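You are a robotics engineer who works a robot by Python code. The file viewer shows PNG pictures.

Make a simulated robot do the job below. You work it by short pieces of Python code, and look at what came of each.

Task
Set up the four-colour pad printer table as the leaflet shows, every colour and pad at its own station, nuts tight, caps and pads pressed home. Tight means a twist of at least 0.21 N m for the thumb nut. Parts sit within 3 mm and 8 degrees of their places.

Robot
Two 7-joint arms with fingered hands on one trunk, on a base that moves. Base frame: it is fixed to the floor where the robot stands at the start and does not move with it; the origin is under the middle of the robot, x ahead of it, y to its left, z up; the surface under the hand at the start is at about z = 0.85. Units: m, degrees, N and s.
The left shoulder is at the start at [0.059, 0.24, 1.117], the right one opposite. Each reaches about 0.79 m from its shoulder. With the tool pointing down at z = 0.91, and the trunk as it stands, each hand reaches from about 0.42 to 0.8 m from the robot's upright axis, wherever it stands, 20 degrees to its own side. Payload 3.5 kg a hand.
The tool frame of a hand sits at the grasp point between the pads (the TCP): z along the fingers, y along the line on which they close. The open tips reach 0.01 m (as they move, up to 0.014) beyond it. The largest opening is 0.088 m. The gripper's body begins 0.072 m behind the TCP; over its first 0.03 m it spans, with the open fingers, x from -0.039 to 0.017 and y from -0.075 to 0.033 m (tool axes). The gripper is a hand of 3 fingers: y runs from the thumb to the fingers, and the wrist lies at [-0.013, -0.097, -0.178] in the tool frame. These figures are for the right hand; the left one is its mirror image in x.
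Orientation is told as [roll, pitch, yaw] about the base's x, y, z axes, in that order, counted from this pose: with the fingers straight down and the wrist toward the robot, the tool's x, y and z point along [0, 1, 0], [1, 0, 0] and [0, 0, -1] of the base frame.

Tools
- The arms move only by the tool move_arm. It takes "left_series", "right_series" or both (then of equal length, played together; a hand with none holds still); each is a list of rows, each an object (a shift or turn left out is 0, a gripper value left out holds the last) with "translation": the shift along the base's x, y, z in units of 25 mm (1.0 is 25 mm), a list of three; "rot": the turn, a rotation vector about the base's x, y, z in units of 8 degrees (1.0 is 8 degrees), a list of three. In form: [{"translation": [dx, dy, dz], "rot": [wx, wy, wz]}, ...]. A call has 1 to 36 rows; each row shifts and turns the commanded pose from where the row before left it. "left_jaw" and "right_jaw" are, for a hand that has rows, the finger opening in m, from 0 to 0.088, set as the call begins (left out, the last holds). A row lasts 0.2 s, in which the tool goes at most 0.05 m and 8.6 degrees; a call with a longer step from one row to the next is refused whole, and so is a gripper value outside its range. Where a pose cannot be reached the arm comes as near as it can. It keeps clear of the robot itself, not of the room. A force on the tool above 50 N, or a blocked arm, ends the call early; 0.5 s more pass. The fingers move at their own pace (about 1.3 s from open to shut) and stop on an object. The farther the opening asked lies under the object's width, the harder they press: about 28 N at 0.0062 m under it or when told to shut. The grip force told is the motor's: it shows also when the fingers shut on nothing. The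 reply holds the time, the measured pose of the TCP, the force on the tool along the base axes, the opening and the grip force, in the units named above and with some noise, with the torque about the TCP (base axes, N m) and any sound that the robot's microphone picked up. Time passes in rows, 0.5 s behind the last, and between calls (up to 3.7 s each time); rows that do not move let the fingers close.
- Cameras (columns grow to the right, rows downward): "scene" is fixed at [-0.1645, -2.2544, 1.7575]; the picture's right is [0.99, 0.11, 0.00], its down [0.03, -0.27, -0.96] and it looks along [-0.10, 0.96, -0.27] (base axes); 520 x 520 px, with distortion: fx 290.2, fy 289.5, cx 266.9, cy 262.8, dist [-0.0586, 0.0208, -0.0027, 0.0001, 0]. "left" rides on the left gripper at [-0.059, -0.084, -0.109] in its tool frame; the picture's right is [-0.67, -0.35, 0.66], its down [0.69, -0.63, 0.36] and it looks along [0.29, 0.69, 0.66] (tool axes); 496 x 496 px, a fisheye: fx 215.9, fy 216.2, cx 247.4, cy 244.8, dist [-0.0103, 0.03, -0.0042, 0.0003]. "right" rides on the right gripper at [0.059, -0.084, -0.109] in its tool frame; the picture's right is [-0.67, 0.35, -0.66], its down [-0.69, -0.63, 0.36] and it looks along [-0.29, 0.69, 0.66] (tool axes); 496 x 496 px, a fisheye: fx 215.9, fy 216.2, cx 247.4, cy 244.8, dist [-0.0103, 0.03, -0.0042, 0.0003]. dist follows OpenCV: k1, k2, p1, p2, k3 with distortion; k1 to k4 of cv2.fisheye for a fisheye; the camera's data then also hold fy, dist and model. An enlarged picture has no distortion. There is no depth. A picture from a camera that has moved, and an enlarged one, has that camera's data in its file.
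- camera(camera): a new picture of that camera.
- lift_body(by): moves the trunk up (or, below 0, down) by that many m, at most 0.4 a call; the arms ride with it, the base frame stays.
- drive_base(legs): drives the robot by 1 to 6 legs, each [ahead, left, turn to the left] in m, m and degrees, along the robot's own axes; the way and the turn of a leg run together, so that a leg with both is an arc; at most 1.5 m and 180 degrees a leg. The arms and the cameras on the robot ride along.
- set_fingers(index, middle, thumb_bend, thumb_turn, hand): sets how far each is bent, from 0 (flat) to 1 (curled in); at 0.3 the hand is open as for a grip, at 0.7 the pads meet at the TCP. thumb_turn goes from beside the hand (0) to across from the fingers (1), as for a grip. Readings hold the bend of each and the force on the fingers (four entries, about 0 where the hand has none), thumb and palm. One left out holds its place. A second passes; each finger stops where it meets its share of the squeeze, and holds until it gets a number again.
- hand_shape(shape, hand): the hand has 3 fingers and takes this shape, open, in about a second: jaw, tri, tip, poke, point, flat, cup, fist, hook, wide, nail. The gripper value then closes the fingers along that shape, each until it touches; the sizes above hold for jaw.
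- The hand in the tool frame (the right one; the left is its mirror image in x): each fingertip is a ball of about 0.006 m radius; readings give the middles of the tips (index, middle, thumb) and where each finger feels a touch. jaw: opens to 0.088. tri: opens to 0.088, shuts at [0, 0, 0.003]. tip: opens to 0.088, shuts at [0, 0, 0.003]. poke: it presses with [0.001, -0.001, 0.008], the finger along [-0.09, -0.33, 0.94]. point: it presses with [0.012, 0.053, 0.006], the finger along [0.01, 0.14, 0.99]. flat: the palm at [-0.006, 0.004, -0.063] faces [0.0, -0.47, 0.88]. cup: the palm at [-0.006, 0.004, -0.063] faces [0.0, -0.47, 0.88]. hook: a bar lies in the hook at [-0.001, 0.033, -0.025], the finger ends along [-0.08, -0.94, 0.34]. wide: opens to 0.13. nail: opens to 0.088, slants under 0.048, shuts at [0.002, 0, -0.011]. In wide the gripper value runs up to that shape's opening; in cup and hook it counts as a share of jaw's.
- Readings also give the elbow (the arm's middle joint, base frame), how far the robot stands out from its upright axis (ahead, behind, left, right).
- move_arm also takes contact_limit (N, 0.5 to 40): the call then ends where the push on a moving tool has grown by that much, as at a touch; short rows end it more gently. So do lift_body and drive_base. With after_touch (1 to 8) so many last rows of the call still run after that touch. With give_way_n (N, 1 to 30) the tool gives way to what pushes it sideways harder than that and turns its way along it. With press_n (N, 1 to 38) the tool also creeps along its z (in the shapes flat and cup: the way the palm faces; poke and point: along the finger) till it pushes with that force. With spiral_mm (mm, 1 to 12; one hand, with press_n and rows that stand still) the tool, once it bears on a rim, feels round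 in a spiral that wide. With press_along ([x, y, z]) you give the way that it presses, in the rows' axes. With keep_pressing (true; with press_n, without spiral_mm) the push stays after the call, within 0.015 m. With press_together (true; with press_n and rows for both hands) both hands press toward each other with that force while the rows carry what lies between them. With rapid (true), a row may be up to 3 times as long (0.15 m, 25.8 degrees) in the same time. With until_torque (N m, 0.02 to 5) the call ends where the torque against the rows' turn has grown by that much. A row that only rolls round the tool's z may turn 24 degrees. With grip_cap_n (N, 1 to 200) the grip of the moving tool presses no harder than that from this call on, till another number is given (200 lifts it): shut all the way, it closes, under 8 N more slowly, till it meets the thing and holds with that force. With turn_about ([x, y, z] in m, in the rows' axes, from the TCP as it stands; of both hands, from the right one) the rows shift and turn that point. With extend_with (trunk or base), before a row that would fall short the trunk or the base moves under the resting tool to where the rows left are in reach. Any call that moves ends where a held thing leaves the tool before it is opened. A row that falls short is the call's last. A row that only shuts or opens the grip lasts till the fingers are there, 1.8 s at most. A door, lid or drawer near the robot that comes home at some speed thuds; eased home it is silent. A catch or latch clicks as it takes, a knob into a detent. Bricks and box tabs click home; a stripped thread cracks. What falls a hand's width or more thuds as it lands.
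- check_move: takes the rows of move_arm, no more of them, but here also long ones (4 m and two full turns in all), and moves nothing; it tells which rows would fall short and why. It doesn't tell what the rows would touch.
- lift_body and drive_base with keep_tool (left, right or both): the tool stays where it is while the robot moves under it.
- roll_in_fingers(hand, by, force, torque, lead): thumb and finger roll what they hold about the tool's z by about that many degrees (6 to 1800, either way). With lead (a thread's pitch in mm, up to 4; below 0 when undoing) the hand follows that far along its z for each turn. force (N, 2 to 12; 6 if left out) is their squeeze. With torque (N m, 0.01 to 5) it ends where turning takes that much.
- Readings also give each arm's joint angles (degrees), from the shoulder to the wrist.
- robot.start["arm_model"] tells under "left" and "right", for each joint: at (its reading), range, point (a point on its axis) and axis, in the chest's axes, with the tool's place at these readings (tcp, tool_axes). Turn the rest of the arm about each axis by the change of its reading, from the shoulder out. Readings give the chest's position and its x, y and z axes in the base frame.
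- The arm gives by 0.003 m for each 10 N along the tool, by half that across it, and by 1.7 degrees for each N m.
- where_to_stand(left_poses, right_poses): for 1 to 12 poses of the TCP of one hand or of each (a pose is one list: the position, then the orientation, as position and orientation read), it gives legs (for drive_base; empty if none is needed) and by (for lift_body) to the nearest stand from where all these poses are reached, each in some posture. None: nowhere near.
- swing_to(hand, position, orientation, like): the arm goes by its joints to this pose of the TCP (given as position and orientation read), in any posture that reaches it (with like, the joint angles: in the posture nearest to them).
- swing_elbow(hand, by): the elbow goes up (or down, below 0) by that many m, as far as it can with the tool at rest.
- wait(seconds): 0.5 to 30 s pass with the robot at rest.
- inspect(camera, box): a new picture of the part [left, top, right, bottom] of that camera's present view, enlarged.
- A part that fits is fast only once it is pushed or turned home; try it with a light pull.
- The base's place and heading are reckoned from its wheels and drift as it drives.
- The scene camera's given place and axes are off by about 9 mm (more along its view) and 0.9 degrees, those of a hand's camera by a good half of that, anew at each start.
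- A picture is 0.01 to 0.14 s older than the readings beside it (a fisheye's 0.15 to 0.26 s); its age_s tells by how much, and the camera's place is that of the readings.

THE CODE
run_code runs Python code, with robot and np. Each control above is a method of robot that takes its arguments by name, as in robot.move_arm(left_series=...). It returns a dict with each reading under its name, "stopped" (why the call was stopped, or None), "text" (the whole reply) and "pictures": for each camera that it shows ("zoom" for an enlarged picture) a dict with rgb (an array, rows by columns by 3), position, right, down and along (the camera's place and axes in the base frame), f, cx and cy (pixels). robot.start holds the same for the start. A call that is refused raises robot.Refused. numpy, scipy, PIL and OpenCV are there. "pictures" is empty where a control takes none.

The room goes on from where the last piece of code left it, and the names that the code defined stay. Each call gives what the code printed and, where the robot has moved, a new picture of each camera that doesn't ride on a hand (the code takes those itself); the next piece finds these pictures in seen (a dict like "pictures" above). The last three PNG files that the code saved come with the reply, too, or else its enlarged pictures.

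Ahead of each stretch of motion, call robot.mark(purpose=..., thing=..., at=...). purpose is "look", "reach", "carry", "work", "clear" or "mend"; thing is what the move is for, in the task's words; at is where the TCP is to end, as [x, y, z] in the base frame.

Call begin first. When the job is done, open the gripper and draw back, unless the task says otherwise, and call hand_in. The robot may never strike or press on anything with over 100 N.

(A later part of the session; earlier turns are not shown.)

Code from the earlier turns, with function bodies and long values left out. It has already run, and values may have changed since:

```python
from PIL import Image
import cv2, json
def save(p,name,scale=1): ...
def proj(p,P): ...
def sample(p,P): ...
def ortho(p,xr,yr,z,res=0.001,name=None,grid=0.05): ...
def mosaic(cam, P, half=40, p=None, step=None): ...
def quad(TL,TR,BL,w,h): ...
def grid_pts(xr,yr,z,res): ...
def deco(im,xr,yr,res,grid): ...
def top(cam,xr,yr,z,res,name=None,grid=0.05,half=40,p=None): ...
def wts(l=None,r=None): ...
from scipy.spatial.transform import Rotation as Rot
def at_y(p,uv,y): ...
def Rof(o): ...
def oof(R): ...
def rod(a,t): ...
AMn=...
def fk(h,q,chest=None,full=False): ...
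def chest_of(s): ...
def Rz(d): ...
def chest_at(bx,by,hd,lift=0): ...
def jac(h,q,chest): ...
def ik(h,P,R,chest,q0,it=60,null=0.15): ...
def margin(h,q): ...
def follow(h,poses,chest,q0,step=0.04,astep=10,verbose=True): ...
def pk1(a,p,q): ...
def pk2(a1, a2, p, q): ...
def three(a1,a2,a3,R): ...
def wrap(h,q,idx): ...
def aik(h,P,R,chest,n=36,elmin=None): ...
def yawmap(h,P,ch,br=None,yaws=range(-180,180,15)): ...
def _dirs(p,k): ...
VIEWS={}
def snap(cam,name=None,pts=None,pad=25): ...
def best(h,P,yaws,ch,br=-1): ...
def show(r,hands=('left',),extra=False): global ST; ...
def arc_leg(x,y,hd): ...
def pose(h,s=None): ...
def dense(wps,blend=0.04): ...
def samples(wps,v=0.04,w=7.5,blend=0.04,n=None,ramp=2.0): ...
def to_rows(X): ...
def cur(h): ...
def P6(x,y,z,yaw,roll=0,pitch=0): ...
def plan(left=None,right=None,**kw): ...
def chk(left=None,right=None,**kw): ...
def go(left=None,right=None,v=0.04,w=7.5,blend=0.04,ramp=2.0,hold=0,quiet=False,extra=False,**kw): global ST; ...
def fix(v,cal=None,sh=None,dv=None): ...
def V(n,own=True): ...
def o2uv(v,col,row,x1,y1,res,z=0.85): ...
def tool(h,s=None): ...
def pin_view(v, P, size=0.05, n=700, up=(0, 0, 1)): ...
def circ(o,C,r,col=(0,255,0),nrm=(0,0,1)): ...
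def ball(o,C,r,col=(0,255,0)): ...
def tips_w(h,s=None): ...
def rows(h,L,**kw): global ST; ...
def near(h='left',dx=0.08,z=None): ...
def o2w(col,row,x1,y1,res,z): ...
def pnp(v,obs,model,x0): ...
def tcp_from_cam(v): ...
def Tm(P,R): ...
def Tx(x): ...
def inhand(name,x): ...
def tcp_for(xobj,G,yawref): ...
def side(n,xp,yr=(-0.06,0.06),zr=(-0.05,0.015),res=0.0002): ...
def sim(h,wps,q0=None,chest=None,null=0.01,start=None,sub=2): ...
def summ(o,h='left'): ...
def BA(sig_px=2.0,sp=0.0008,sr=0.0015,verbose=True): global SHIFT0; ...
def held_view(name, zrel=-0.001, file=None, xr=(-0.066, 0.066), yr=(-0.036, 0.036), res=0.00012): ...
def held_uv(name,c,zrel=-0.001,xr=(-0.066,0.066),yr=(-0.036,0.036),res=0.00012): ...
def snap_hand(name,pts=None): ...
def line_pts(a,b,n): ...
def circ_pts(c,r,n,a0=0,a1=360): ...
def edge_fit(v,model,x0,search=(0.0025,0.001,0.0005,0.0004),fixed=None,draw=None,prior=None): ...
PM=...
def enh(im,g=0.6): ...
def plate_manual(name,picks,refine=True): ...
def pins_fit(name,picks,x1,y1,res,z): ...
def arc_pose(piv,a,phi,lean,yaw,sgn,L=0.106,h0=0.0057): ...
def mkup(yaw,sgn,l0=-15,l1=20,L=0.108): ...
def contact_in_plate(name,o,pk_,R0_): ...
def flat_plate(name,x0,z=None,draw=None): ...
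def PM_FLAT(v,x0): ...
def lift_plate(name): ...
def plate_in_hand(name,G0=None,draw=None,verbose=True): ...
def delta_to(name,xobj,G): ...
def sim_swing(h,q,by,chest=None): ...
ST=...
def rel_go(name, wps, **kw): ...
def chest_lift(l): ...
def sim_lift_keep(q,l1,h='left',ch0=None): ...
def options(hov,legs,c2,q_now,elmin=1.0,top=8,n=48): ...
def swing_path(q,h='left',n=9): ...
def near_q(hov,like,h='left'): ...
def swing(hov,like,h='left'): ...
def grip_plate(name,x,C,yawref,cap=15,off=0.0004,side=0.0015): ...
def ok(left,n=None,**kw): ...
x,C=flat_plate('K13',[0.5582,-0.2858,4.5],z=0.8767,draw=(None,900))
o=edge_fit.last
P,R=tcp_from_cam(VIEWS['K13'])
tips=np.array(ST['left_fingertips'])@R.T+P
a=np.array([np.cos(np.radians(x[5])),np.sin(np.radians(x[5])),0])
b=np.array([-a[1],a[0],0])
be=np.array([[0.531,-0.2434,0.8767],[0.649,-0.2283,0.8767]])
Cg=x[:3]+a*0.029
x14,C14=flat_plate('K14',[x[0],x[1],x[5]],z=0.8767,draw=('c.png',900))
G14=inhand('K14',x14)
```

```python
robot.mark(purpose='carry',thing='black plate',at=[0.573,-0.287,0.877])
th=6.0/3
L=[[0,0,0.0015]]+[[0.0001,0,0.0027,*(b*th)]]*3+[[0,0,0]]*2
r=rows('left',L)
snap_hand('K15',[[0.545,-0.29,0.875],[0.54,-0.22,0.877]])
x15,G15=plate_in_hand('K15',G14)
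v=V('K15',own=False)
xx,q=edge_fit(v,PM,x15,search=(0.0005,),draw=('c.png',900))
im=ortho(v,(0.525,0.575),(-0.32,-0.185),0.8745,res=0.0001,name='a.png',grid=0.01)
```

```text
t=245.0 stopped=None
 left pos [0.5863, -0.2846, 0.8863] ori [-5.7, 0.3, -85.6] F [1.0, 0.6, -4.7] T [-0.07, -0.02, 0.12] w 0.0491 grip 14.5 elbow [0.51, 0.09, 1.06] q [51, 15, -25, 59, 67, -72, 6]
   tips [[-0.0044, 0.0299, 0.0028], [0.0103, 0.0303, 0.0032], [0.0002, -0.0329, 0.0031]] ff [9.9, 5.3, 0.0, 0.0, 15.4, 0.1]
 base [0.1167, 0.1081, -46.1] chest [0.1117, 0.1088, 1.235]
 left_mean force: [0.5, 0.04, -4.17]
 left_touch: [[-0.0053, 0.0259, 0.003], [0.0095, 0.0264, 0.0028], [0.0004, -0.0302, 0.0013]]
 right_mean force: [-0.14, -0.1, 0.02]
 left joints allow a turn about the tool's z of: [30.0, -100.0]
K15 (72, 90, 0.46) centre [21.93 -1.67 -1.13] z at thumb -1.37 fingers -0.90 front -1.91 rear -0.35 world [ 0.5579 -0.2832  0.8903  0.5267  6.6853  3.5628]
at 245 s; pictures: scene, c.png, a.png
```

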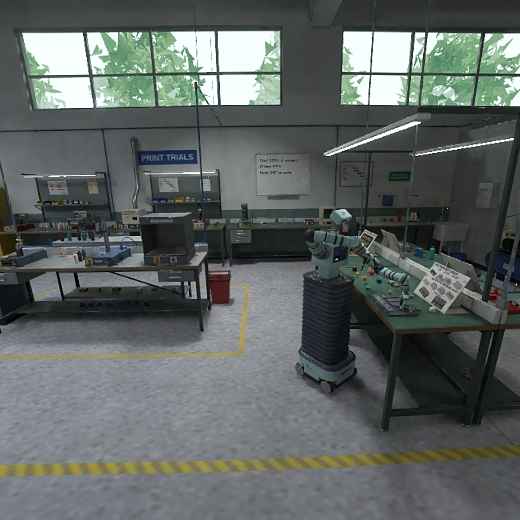

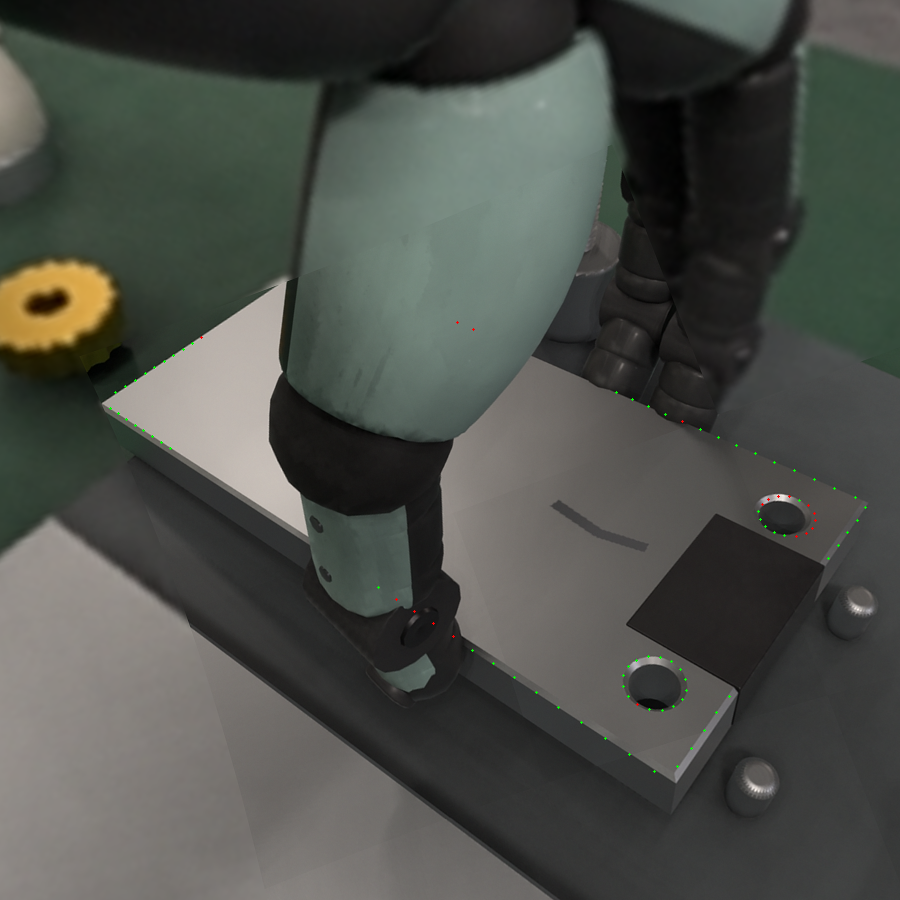

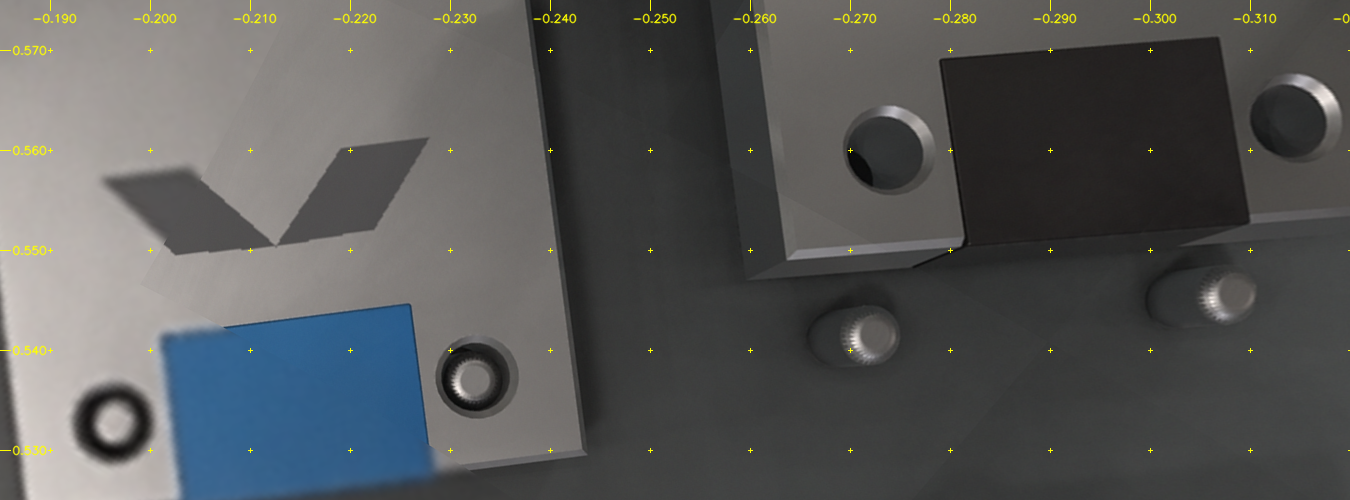

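```python
pm=np.array([0.54335,-0.29035,0.8745]); ay=6.5
def xo(pm,ay,h,pitch):
    R=Rot.from_euler('xyz',[0,pitch,ay],degrees=True).as_matrix(); return np.r_[pm+[0,0,h]+R[:,2]*0.010,0,pitch,ay]
d=delta_to('K15',xo(pm,ay,0.0022,4.8),G15); print(d.round(4))
L=[np.r_[d[:2]*0.25,0,d[3:]*0.25].tolist(),np.r_[d[:2]*0.35,d[2]*0.2,d[3:]*0.35].tolist(),np.r_[d[:2]*0.3,d[2]*0.4,d[3:]*0.3].tolist(),np.r_[d[:2]*0.1,d[2]*0.4,d[3:]*0.1].tolist()]+[[0,0,0]]*2
r=rows('left',L)
snap_hand('K16',[[0.545,-0.29,0.875],[0.54,-0.22,0.877],[0.535,-0.19,0.877]])
x16,G16=plate_in_hand('K16',G15)
v=V('K16',own=False)
xx,q=edge_fit(v,PM,x16,search=(0.0005,),draw=('c.png',900))
im=ortho(v,(0.515,0.575),(-0.33,-0.185),0.8745,res=0.0001,name='a.png',grid=0.01)
```

```text
[-0.0136 -0.0056 -0.0027 -0.3567 -1.9242  2.9896]
t=246.2 stopped=None
 left pos [0.5722, -0.2901, 0.8818] ori [-3.9, -0.3, -82.9] F [0.5, -0.1, -4.5] T [0.03, 0.0, -0.03] w 0.0492 grip 14.5 elbow [0.5, 0.09, 1.05] q [49, 14, -27, 63, 61, -71, 13]
   tips [[-0.0045, 0.029, 0.0028], [0.0103, 0.0303, 0.0032], [0.0015, -0.0339, 0.002]] ff [9.9, 5.4, 0.1, 0.0, 15.2, 0.0]
 base [0.1167, 0.1081, -46.1] chest [0.1116, 0.1088, 1.235]
 left_mean force: [0.14, 0.33, -3.47]
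 left_touch: [[-0.0043, 0.0256, 0.0027], [0.0096, 0.0262, 0.0026], [0.0009, -0.0305, 0.0019]]
 right_mean force: [0.23, -0.17, 0.19]
 left joints allow a turn about the tool's z of: [40.0, -100.0]
K16 (69, 90, 0.43) centre [22.85 -1.   -0.6 ] z at thumb -0.56 fingers -0.64 front 1.00 rear -2.20 world [ 0.5444 -0.2914  0.8831 -0.5136  2.5342  6.7719]
at 246 s; pictures: scene, c.png, a.png
```

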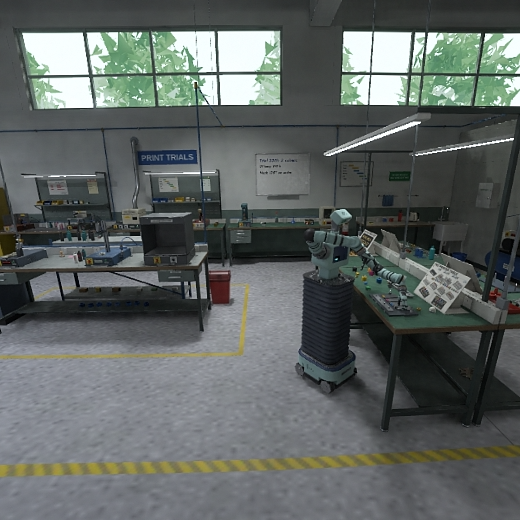

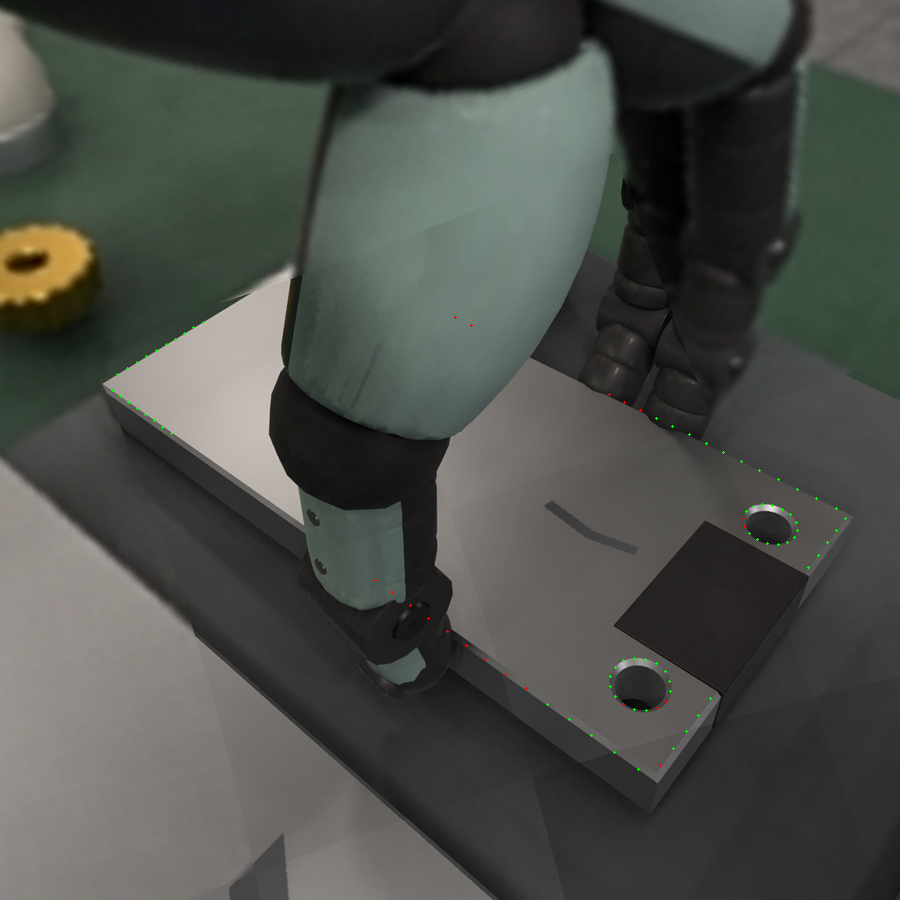

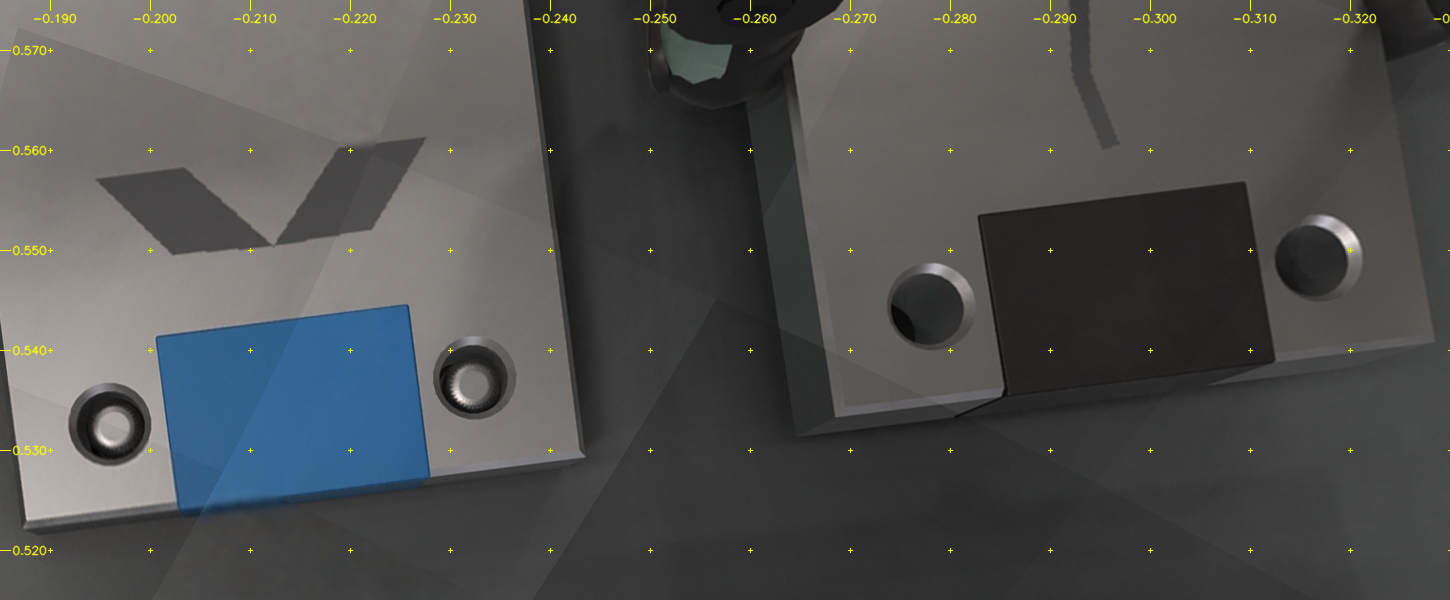

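```python
pm=np.array([0.5429,-0.2905,0.8745])
d=delta_to('K16',np.r_[pm[:2],0.8767,0,0,6.6],G16); print(d.round(4))
d[3:]=b*(-2.8)
L=[[-0.0006,0.0005,-0.0008,*(d[3:]*0.2)]]+[[-0.0001,0.0001,-0.0016,*(d[3:]*0.27)]]*3+[[0,0,0]]*2
r=rows('left',L)
snap_hand('K17',[[0.545,-0.29,0.875],[0.54,-0.22,0.877],[0.535,-0.19,0.877]])
x17,G17=plate_in_hand('K17',G16)
v=V('K17',own=False)
im=ortho(v,(0.515,0.575),(-0.33,-0.185),0.8767,res=0.0001,name='a.png',grid=0.01)
```

```text
[-0.0014  0.0008 -0.0052  0.8051 -2.4572 -0.1832]
t=247.5 stopped=None
 left pos [0.5723, -0.2885, 0.8772] ori [-1.5, -0.4, -82.4] F [1.2, 0.3, -1.0] T [-0.03, -0.01, 0.04] w 0.0492 grip 15.2 elbow [0.5, 0.09, 1.05] q [49, 14, -28, 64, 58, -70, 14]
   tips [[-0.0045, 0.029, 0.0028], [0.0103, 0.0303, 0.0032], [0.0015, -0.0339, 0.002]] ff [9.6, 6.1, 0.1, 0.0, 15.4, 0.1]
 base [0.1167, 0.1081, -46.1] chest [0.1112, 0.1091, 1.235]
 left_mean force: [0.45, 0.36, -1.15]
 left_touch: [[-0.0053, 0.0257, 0.0031], [0.0101, 0.026, 0.0041], [0.0006, -0.0297, 0.0011]]
 right_mean force: [0.03, -0.14, 0.26]
 left joints allow a turn about the tool's z of: [40.0, -100.0]
K17 (61, 90, 0.12) centre [21.68 -2.07 -1.71] z at thumb -2.01 fingers -1.41 front 0.31 rear -3.73 world [ 0.544  -0.2907  0.8777  0.1498 -0.2172  7.1474]
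at 248 s; pictures: scene, a.png
```

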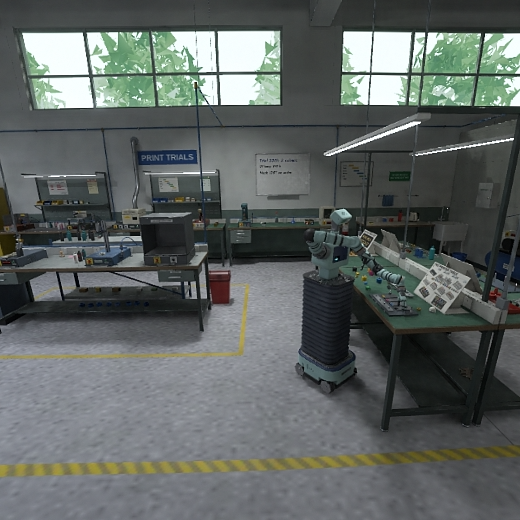

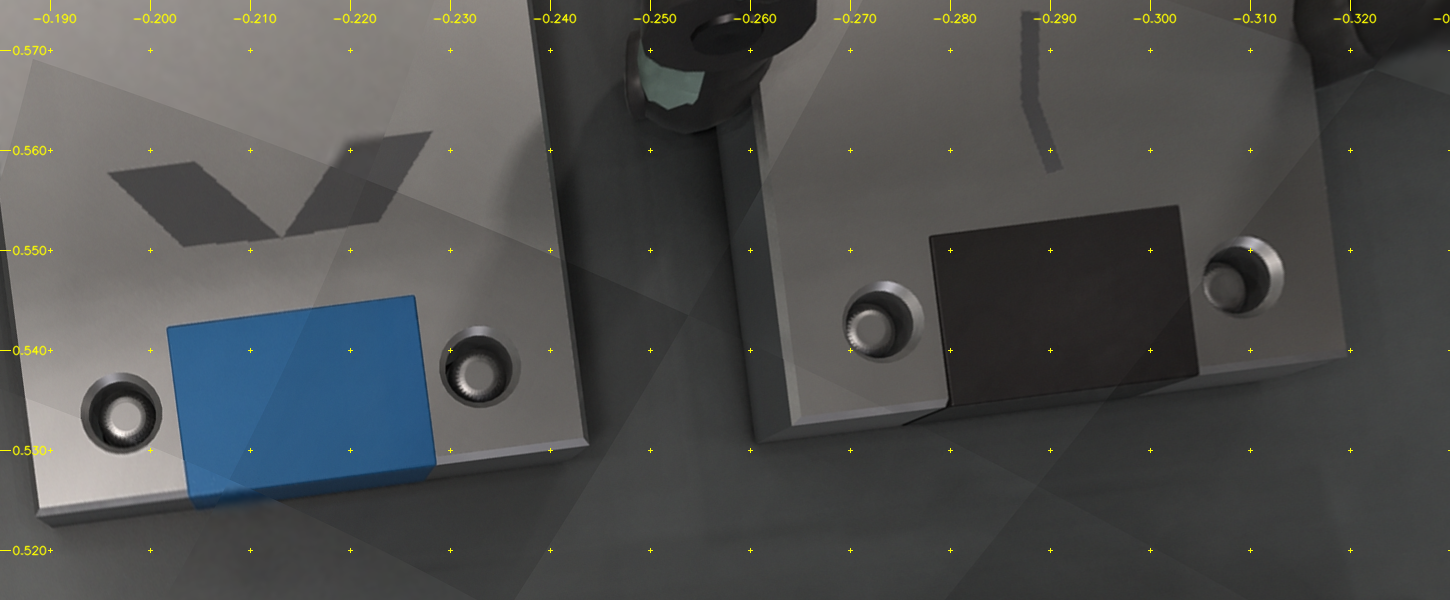

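```python
bc=np.array([0.7205,0.162,0.87])
for n,v in VIEWS.items():
    d=bc-v['position']; dd=np.linalg.norm(d); ang=np.degrees(np.arccos(d@v['along']/dd))
    if ang<60: print(n,v['position'].round(3),'d %.2f ang %.0f'%(dd,ang))
W=[P6(0.5723,-0.2885,0.93,-82),P6(0.62,-0.1,0.99,-40),P6(0.7205,0.162,0.95,6.6),P6(0.7205,0.162,0.865,6.6)]
o=sim('left',W); print(summ(o))
W2=[P6(0.7205,0.162,0.93,6.6),P6(0.6074,-0.168,0.93,6.6),P6(0.6074,-0.168,0.885,6.6)]
o2=sim('left',W2,q0=o[-1][1],start=W[-1]); print(summ(o2)); print(AMn['left']['rng'])
```

```text
L0 [0.309 0.36  1.233] d 0.58 ang 36
R0 [0.256 0.101 1.254] d 0.61 ang 23
L1 [0.592 0.133 1.233] d 0.39 ang 34
L2 [0.525 0.53  1.059] d 0.46 ang 17
L3 [0.537 0.515 0.969] d 0.41 ang 27
L4 [0.538 0.514 0.987] d 0.41 ang 25
L5 [0.539 0.516 0.969] d 0.41 ang 27
L6 [0.542 0.517 0.986] d 0.41 ang 25
L7 [0.52  0.304 1.066] d 0.31 ang 19
L8 [0.65  0.089 0.995] d 0.16 ang 58
L9 [0.65  0.087 0.995] d 0.16 ang 57
M1 [0.652 0.089 0.978] d 0.15 ang 59
M2 [0.652 0.089 0.978] d 0.15 ang 59
M3 [0.652 0.089 0.978] d 0.15 ang 59
M4 [0.502 0.224 0.98 ] d 0.25 ang 41
M5 [0.5   0.166 0.98 ] d 0.25 ang 51
F0 [0.449 0.358 0.994] d 0.36 ang 27
F1 [0.444 0.355 0.949] d 0.35 ang 32
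F2 [0.585 0.347 1.071] d 0.31 ang 14
F3 [0.58  0.346 1.069] d 0.31 ang 14
F4 [0.712 0.124 1.074] d 0.21 ang 41
Y0 [0.51  0.27  0.999] d 0.27 ang 31
Y1 [0.514 0.271 0.979] d 0.26 ang 32
B0 [0.83  0.317 1.046] d 0.26 ang 50
B1 [0.831 0.311 0.979] d 0.22 ang 58
B2 [0.611 0.158 1.005] d 0.17 ang 44
K2 [0.537 0.188 0.978] d 0.21 ang 42
K3 [0.534 0.188 0.976] d 0.22 ang 42
minmarg 21 err 0.000 maxdq 6 elbow min [0.48 0.31 0.99] end q [  -3.   36.    7.  111.   39. -102.   88.] elbow [0.44 0.38 0.99]
minmarg 25 err 0.000 maxdq 6 elbow min [0.45 0.23 0.97] end q [  37.    6.  -21.   82.   27. -127.  120.] elbow [0.44 0.11 1.  ]
[[ -66.  170.]
 [ -23.  147.]
 [-147.  147.]
 [   2.  144.]
 [-164.  164.]
 [-164.  164.]
 [-172.  172.]]
at 248 s; pictures: none, as the robot has not moved
```

```python
im1=ortho(V('F4',own=False),(0.66,0.78),(-0.05,0.37),0.870,res=0.0003,grid=0.02)
im2=ortho(V('B0',own=False),(0.66,0.78),(-0.05,0.37),0.870,res=0.0003,grid=0.02)
im3=ortho(V('L7',own=False),(0.66,0.78),(-0.05,0.37),0.870,res=0.0003,grid=0.02)
Image.fromarray(np.vstack([im1,im2,im3])).save('a.png')
o=pin_view(V('K2',own=False),[0.70,0.16,0.865],0.2,900); Image.fromarray(enh(o['rgb'],0.8)).save('b.png')
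o=pin_view(V('M4',own=False),[0.70,0.16,0.865],0.3,1000); Image.fromarray(enh(o['rgb'],0.8)).save('c.png')
```

```text
at 248 s; pictures: a.png, b.png, c.png
```

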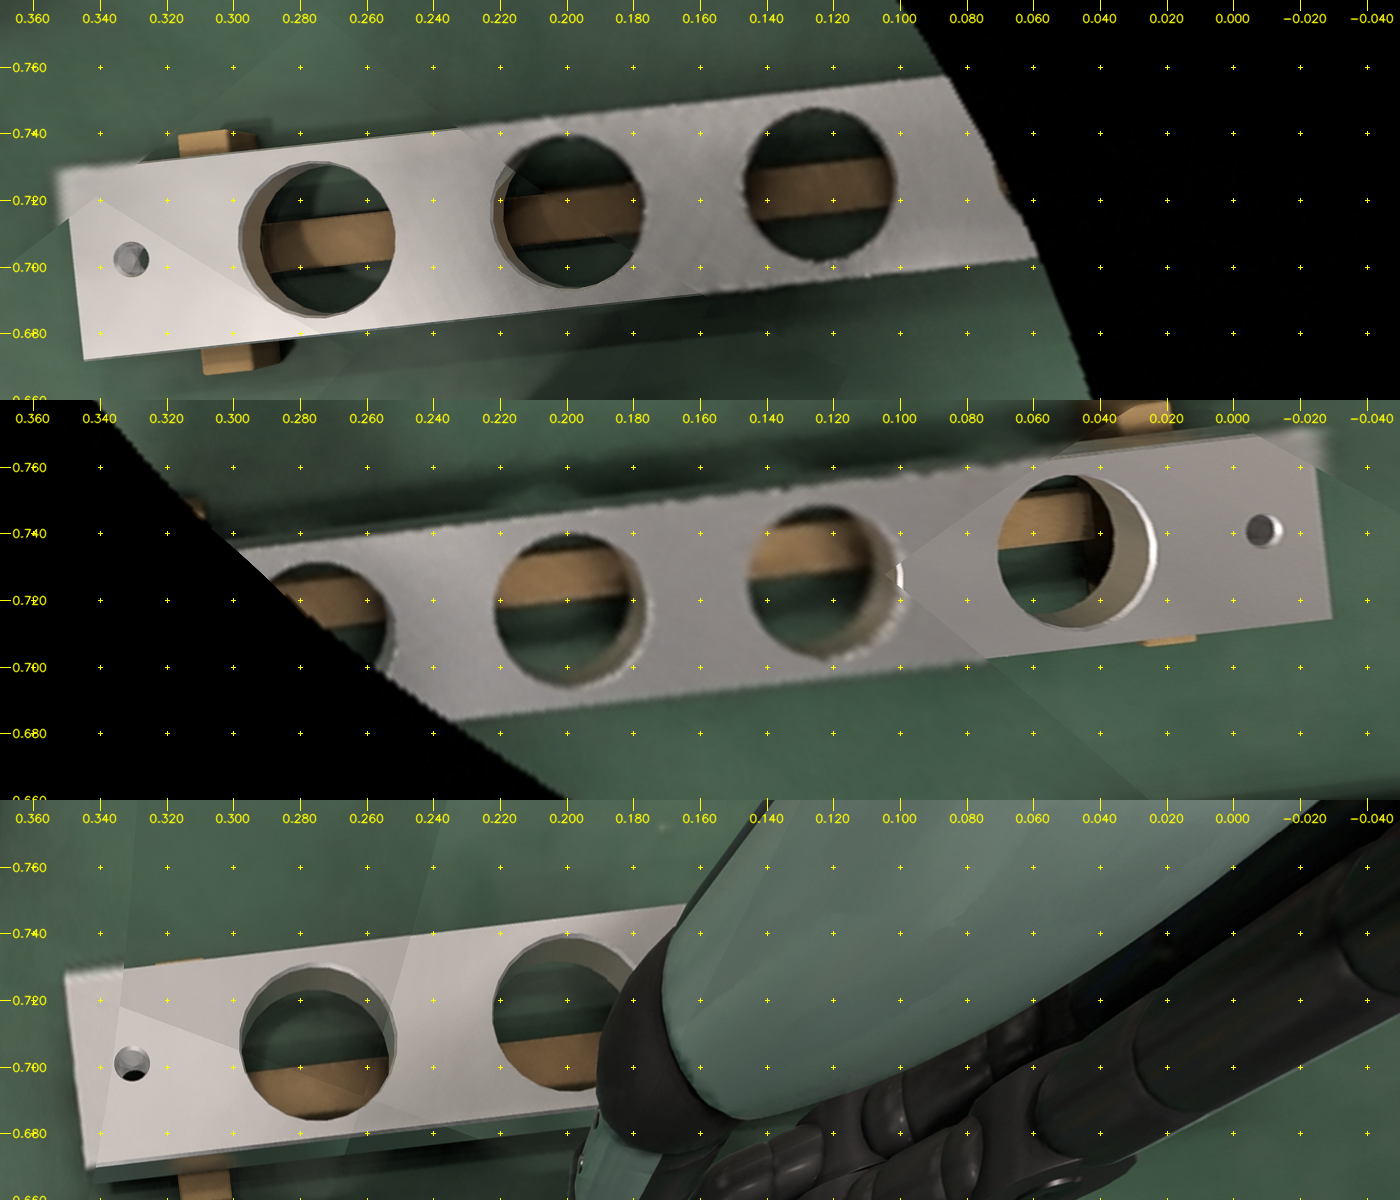

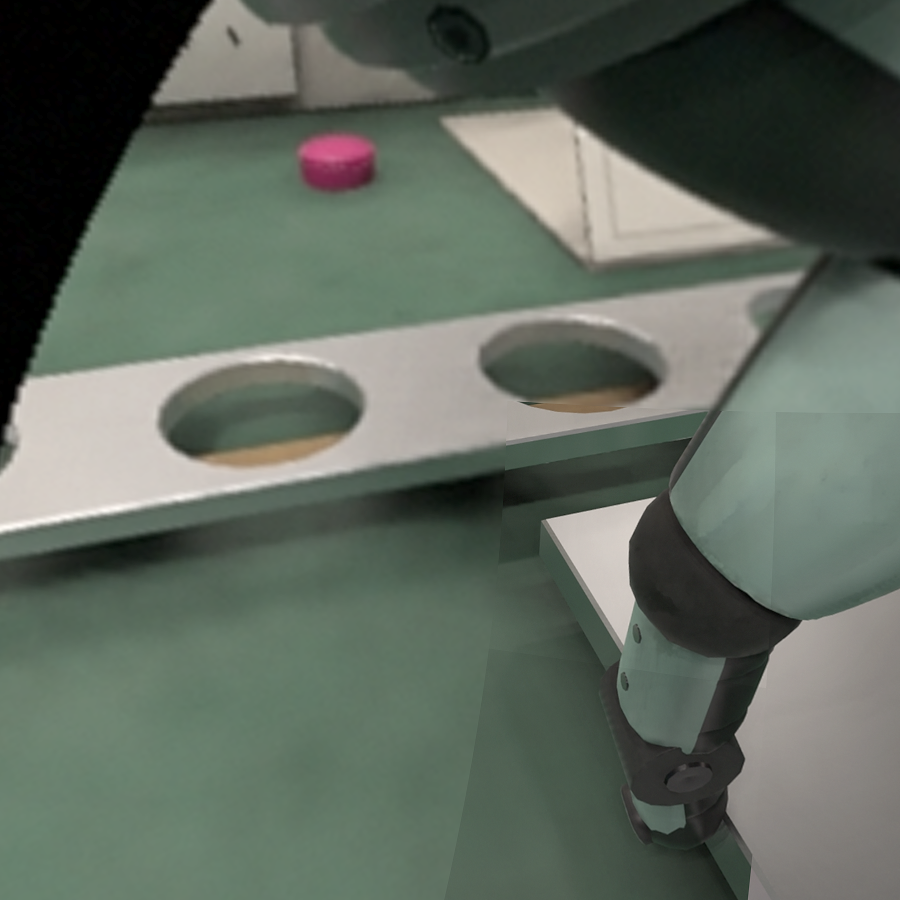

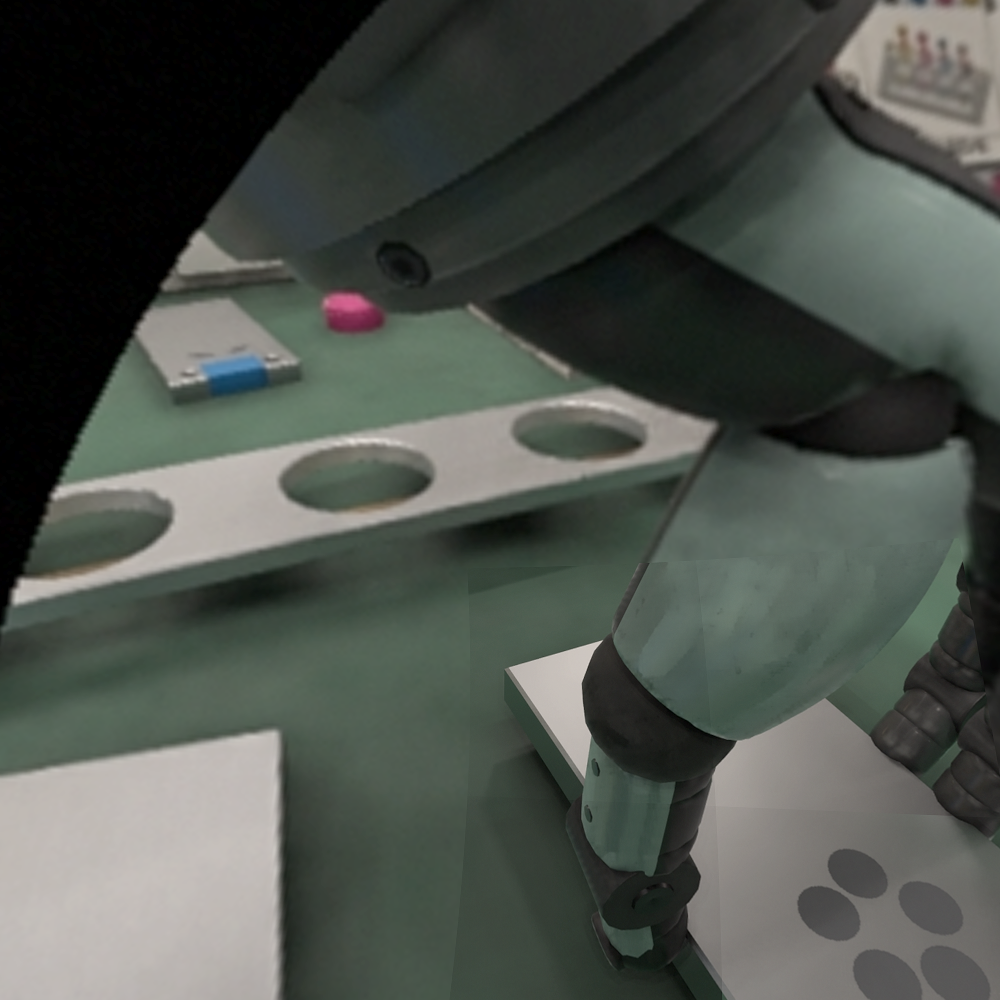

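```python
for yw in (6.6,-173.4):
    W=[P6(0.5723,-0.2885,0.93,-82),P6(0.62,-0.1,0.975,-82+(yw+82)*0.5),P6(0.7205,0.162,0.93,yw),P6(0.7205,0.162,0.865,yw)]
    o=sim('left',W); print(yw,summ(o))
    W2=[P6(0.7205,0.162,0.93,yw),P6(0.6074,-0.168,0.93,yw),P6(0.6074,-0.168,0.885,yw)]
    o2=sim('left',W2,q0=o[-1][1],start=W[-1]); print(summ(o2))
    print(ok(W+W2))
```

```text
6.6 minmarg 22 err 0.000 maxdq 6 elbow min [0.47 0.31 0.99] end q [  -3.   35.    8.  111.   38. -102.   87.] elbow [0.43 0.37 0.99]
minmarg 25 err 0.000 maxdq 6 elbow min [0.45 0.23 0.97] end q [  37.    5.  -20.   82.   26. -127.  119.] elbow [0.44 0.1  1.  ]
(True, 'every row is in reach')
-173.4 minmarg 11 err 0.000 maxdq 5 elbow min [0.5  0.09 1.05] end q [  29.   53.  -13.   56.  140. -147.  -76.] elbow [0.57 0.3  1.09]
minmarg 10 err 0.000 maxdq 7 elbow min [0.57 0.3  1.09] end q [  66.   19.  -30.   25.  119. -122.  -76.] elbow [0.53 0.05 1.13]
(True, 'every row is in reach')
at 248 s; pictures: scene
```

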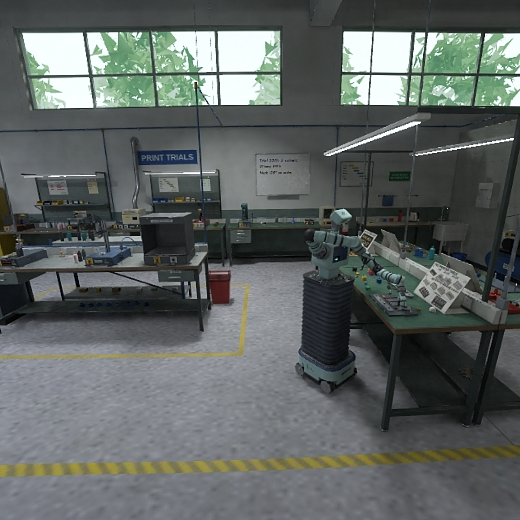

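```python
robot.mark(purpose='clear',thing='black plate',at=[0.572,-0.288,0.91])
r=rows('left',[[0,0,0]]*3+[[0,0,0.005],[0,0,0.012],[0,0,0.018]],left_jaw=0.064,quiet=True)
robot.mark(purpose='reach',thing='holder bar',at=[0.7205,0.162,0.864])
W=[P6(0.575,-0.27,0.945,-78),P6(0.63,-0.08,0.97,-38),P6(0.715,0.15,0.945,3),P6(0.7205,0.162,0.92,6.6)]
o=ok(W); print(o)
if o[0]:
    go(W,v=0.04,blend=0.04,hold=2,extra=True,left_jaw=0.076)
    bl=np.array([0.7007,0.3311,0.87]); br=np.array([0.7402,-0.0068,0.87]); bu=(bl-br)/np.linalg.norm(bl-br); bn=np.array([bu[1],-bu[0],0])
    pts=[br+bu*s+bn*t for s in np.linspace(-0.025,0.365,25) for t in(-0.03,0,0.03)]
    v=snap('left','R10',pts,pad=5)
    ortho(V('R10',own=False),(0.66,0.78),(-0.05,0.37),0.870,res=0.0003,grid=0.02,name='a.png'); save(v,'b.png',0.33)
```

```text
(True, 'every row is in reach')
t=253.6 stopped=None
 left pos [0.7211, 0.1643, 0.9207] ori [-0.1, -0.1, 6.4] F [-0.2, 0.1, 0.0] T [-0.03, -0.01, -0.02] w 0.0765 grip 0.0 elbow [0.45, 0.37, 0.99] q [-1, 35, 14, 119, 48, -117, 90]
   tips [[-0.0054, 0.0442, 0.0037], [0.008, 0.0439, 0.0039], [0.0001, -0.0457, 0.0019]] ff [0.0, 0.0, 0.0, 0.0, 0.0, 0.0]
 base [0.1167, 0.1081, -46.1] chest [0.1121, 0.1112, 1.2337]
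 left_mean force: [-0.21, -0.13, 0.07]
 right_mean force: [0.28, -0.1, -0.32]
 left joints allow a turn about the tool's z of: [310.0, -140.0]
at 254 s; pictures: scene, a.png, b.png
```

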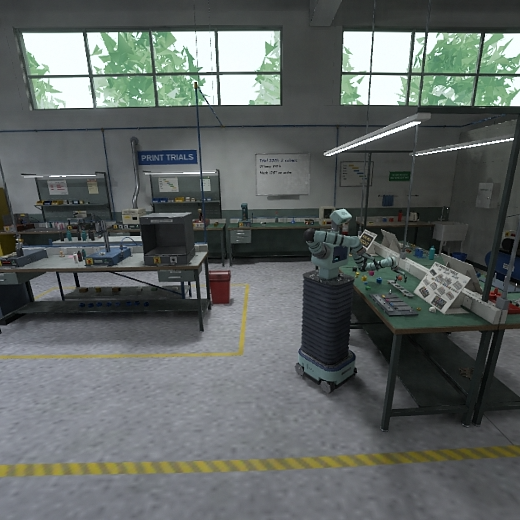

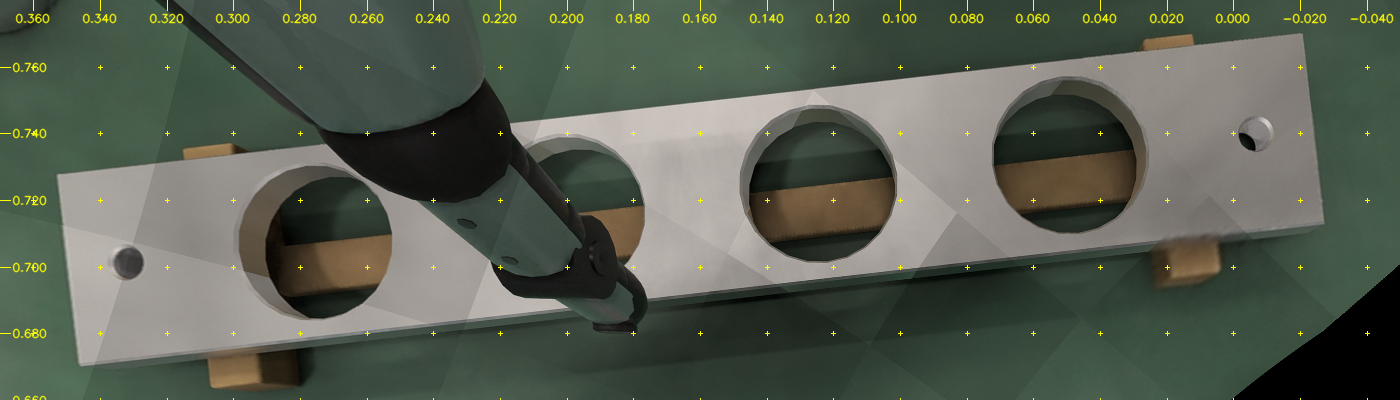

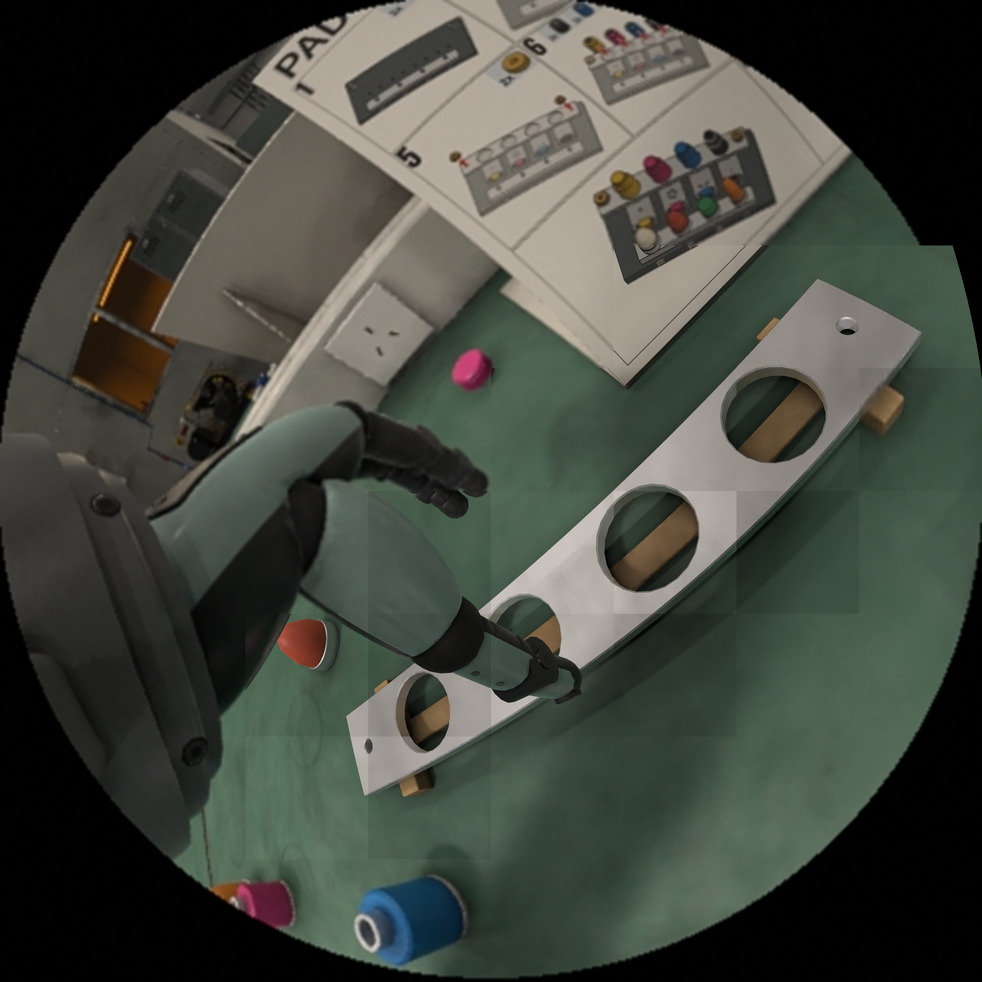

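```python
def bar_model(hw=0.02875,hl=0.188,rc=0.0235,re=0.0053,he=0.170):
    M=[]
    for s in np.linspace(-0.18,0.18,37):
        M+=[(np.array([hw,s,0]),np.array([1.,0,0])),(np.array([-hw,s,0]),np.array([-1.,0,0]))]
    for t in np.linspace(-0.024,0.024,9):
        M+=[(np.array([t,hl,0]),np.array([0,1.,0])),(np.array([t,-hl,0]),np.array([0,-1.,0]))]
    for cy,r_,n in[(-0.114,rc,20),(-0.038,rc,20),(0.038,rc,20),(0.114,rc,20),(he,re,12),(-he,re,12)]:
        for t in np.arange(n)*2*np.pi/n:
            d=np.array([np.cos(t),np.sin(t),0]); M.append((np.array([0,cy,0])+r_*d,-d))
    return M
BM=bar_model()
v=V('R10',own=False)
def draw_ortho(v,M,x,xr,yr,res=0.0003,name=None):
    R=Rot.from_euler('xyz',x[3:],degrees=True).as_matrix(); z=x[2]
    im=ortho(v,xr,yr,z,res=res,grid=0.02); Pw=np.array([m[0] for m in M])@R.T+x[:3]
    C=v['position']; Q=C+(Pw-C)*((z-C[2])/(Pw[:,2]-C[2]))[:,None]
    for q in Q: cv2.circle(im,(int(round((yr[1]-q[1])/res)),int(round((xr[1]-q[0])/res))),1,(255,0,0),-1)
    if name: Image.fromarray(im).save(name)
    return im
for kw in [{},dict(hw=0.0285),dict(hw=0.029),dict(rc=0.0232),dict(rc=0.0238),dict(hl=0.1875),dict(hl=0.1885),dict(re=0.005),dict(re=0.0056)]:
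    xb,q=edge_fit(v,bar_model(**kw),[0.7205,0.1625,0.870,0,0,6.6]); print(kw,q,xb.round(4))
xb,q=edge_fit(v,BM,[0.7205,0.1625,0.870,0,0,6.6]); draw_ortho(v,BM,xb,(0.66,0.78),(-0.05,0.37),name='a.png'); print(tcp_from_cam(VIEWS['R10'])[0])
```

```text
{} (136, 196, 0.38) [0.7208 0.1625 0.8701 0.1413 1.0654 6.5762]
{'hw': 0.0285} (150, 196, 0.34) [0.7208 0.1625 0.87   0.1342 0.0838 6.5629]
{'hw': 0.029} (118, 196, 0.53) [0.7204 0.1624 0.8699 0.1802 0.6821 6.6454]
{'rc': 0.0232} (136, 196, 0.65) [0.7203 0.1626 0.8699 0.0941 0.008  6.6332]
{'rc': 0.0238} (155, 196, 0.29) [0.7207 0.1623 0.8703 0.1271 1.2891 6.5656]
{'hl': 0.1875} (145, 196, 0.41) [0.7207 0.1621 0.8704 0.2001 1.2286 6.6156]
{'hl': 0.1885} (143, 196, 0.36) [0.7211 0.1626 0.8693 0.0953 0.6327 6.5449]
{'re': 0.005} (143, 196, 0.45) [0.7209 0.1625 0.8698 0.116  0.8982 6.5617]
{'re': 0.0056} (134, 196, 0.36) [0.7208 0.1625 0.87   0.1119 1.0249 6.552 ]
[0.72200432 0.16421261 0.92015681]
at 254 s; pictures: a.png
```

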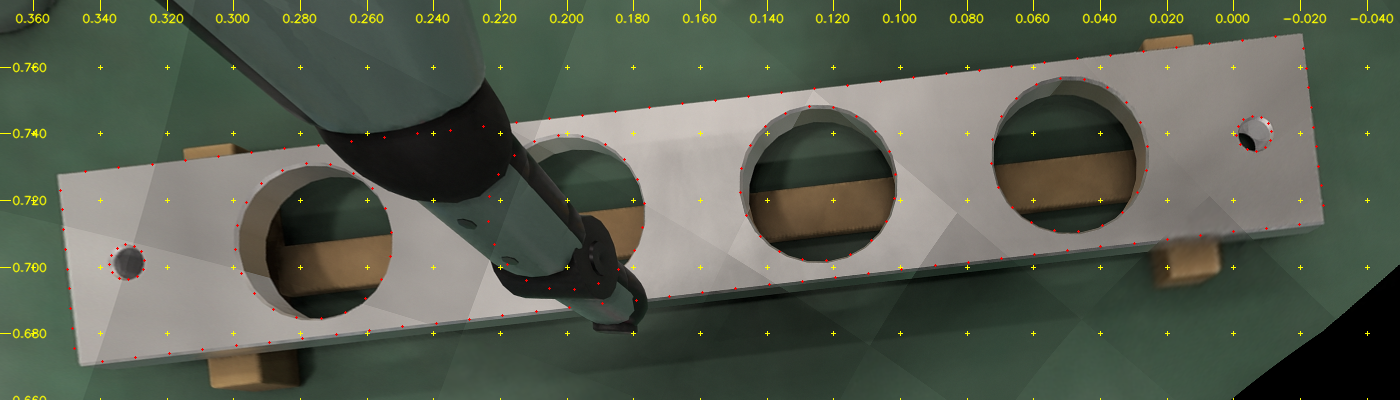

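```python
BM=bar_model(hw=0.0286,rc=0.0237,hl=0.1878,re=0.0052)
xb,q=edge_fit(v,BM,[0.7208,0.1625,0.870,0,0,6.57],fixed=(3,4)); print(q,xb.round(4))
a=np.array([np.cos(np.radians(xb[5])),np.sin(np.radians(xb[5])),0]); b=np.array([-a[1],a[0],0])
g=xb[:3]+a*0.001-b*0.001; 
robot.mark(purpose='reach',thing='holder bar',at=[float(g[0]),float(g[1]),0.865])
rel_go('R10',[P6(g[0],g[1],0.895,xb[5]),P6(g[0],g[1],xb[2]-0.005,xb[5])],v=0.02,blend=0.01,quiet=True)
r=rows('left',[[0,0,0]]*5,left_jaw=0.0,grip_cap_n=15)
if r['left_finger_force']<12: r=rows('left',[[0,0,0]]*3)
def bar_pts(x): 
    R=Rot.from_euler('xyz',x[3:],degrees=True).as_matrix(); return np.array([[t,s,0] for s in np.linspace(-0.19,0.19,25) for t in(-0.03,0,0.03)])@R.T+x[:3]
if r['left_finger_force']>=12:
    robot.mark(purpose='carry',thing='holder bar',at=[0.6074,-0.168,0.886])
    r=rows('left',[[0,0,0.002],[0,0,0.004],[0,0,0.004],[0,0,0.002]]+[[0,0,0]]*2)
    v=snap('left','R11',bar_pts(xb+[0,0,0.011,0,0,0]),pad=5)
    v=V('R11',own=False); x1,q=edge_fit(v,BM,xb+[0,0,0.011,0,0,0],search=(0.004,0.002,0.001,0.0005,0.0004)); print(q,x1.round(4)); Gb=inhand('R11',x1); print(Gb.round(4))
    draw_ortho(v,BM,x1,(0.66,0.78),(-0.05,0.37),name='a.png'); save(v,'b.png',0.33)
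```

```text
(139, 196, 0.51) [0.721  0.1623 0.8695 0.     0.     6.4902]
t=257.0 stopped=None
 left pos [0.7204, 0.1615, 0.8659] ori [-0.1, -0.1, 6.4] F [-0.8, 1.0, -0.1] T [0.04, 0.06, 0.0] w 0.0519 grip 15.5 elbow [0.43, 0.38, 0.99] q [-4, 35, 7, 113, 38, -103, 88]
   tips [[-0.0044, 0.0324, 0.0028], [0.0092, 0.0326, 0.0029], [-0.0001, -0.0333, 0.0035]] ff [9.0, 5.1, 0.1, 0.1, 14.9, 0.1]
 base [0.1166, 0.1081, -46.1] chest [0.112, 0.1113, 1.2334]
 left_mean force: [-0.23, -0.18, -0.03]
 left_touch: [[-0.0054, 0.0286, 0.0029], [0.0095, 0.0289, 0.0023], [0.0, -0.0288, 0.0025]]
 right_mean force: [-0.06, -0.17, 0.0]
 left joints allow a turn about the tool's z of: [300.0, -130.0]
t=258.3 stopped=None
 left pos [0.7195, 0.1604, 0.8765] ori [-0.1, -0.1, 6.4] F [-0.1, 0.0, -4.0] T [0.02, -0.01, 0.0] w 0.0518 grip 14.9 elbow [0.44, 0.37, 0.99] q [-3, 35, 9, 114, 40, -106, 88]
   tips [[-0.0044, 0.0324, 0.0028], [0.01, 0.0337, 0.0037], [-0.0001, -0.0333, 0.0035]] ff [9.2, 5.3, 0.0, 0.0, 14.5, 0.0]
 base [0.1167, 0.1081, -46.1] chest [0.1122, 0.1114, 1.2347]
 left_mean force: [0.56, 0.37, -2.93]
 left_touch: [[-0.0053, 0.0289, 0.0028], [0.0086, 0.0288, 0.0034], [0.0006, -0.0284, 0.0027]]
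 right_mean force: [-0.13, -0.08, 0.42]
 left joints allow a turn about the tool's z of: [300.0, -130.0]
(166, 196, 0.31) [ 0.7197  0.1622  0.8816 -0.0546  0.4829  6.4276]
[[ 0.0019  1.     -0.0032  0.0011]
 [ 0.9999 -0.0019  0.0113 -0.    ]
 [ 0.0113 -0.0032 -0.9999 -0.005 ]
 [ 0.      0.      0.      1.    ]]
at 258 s; pictures: scene, a.png, b.png
```

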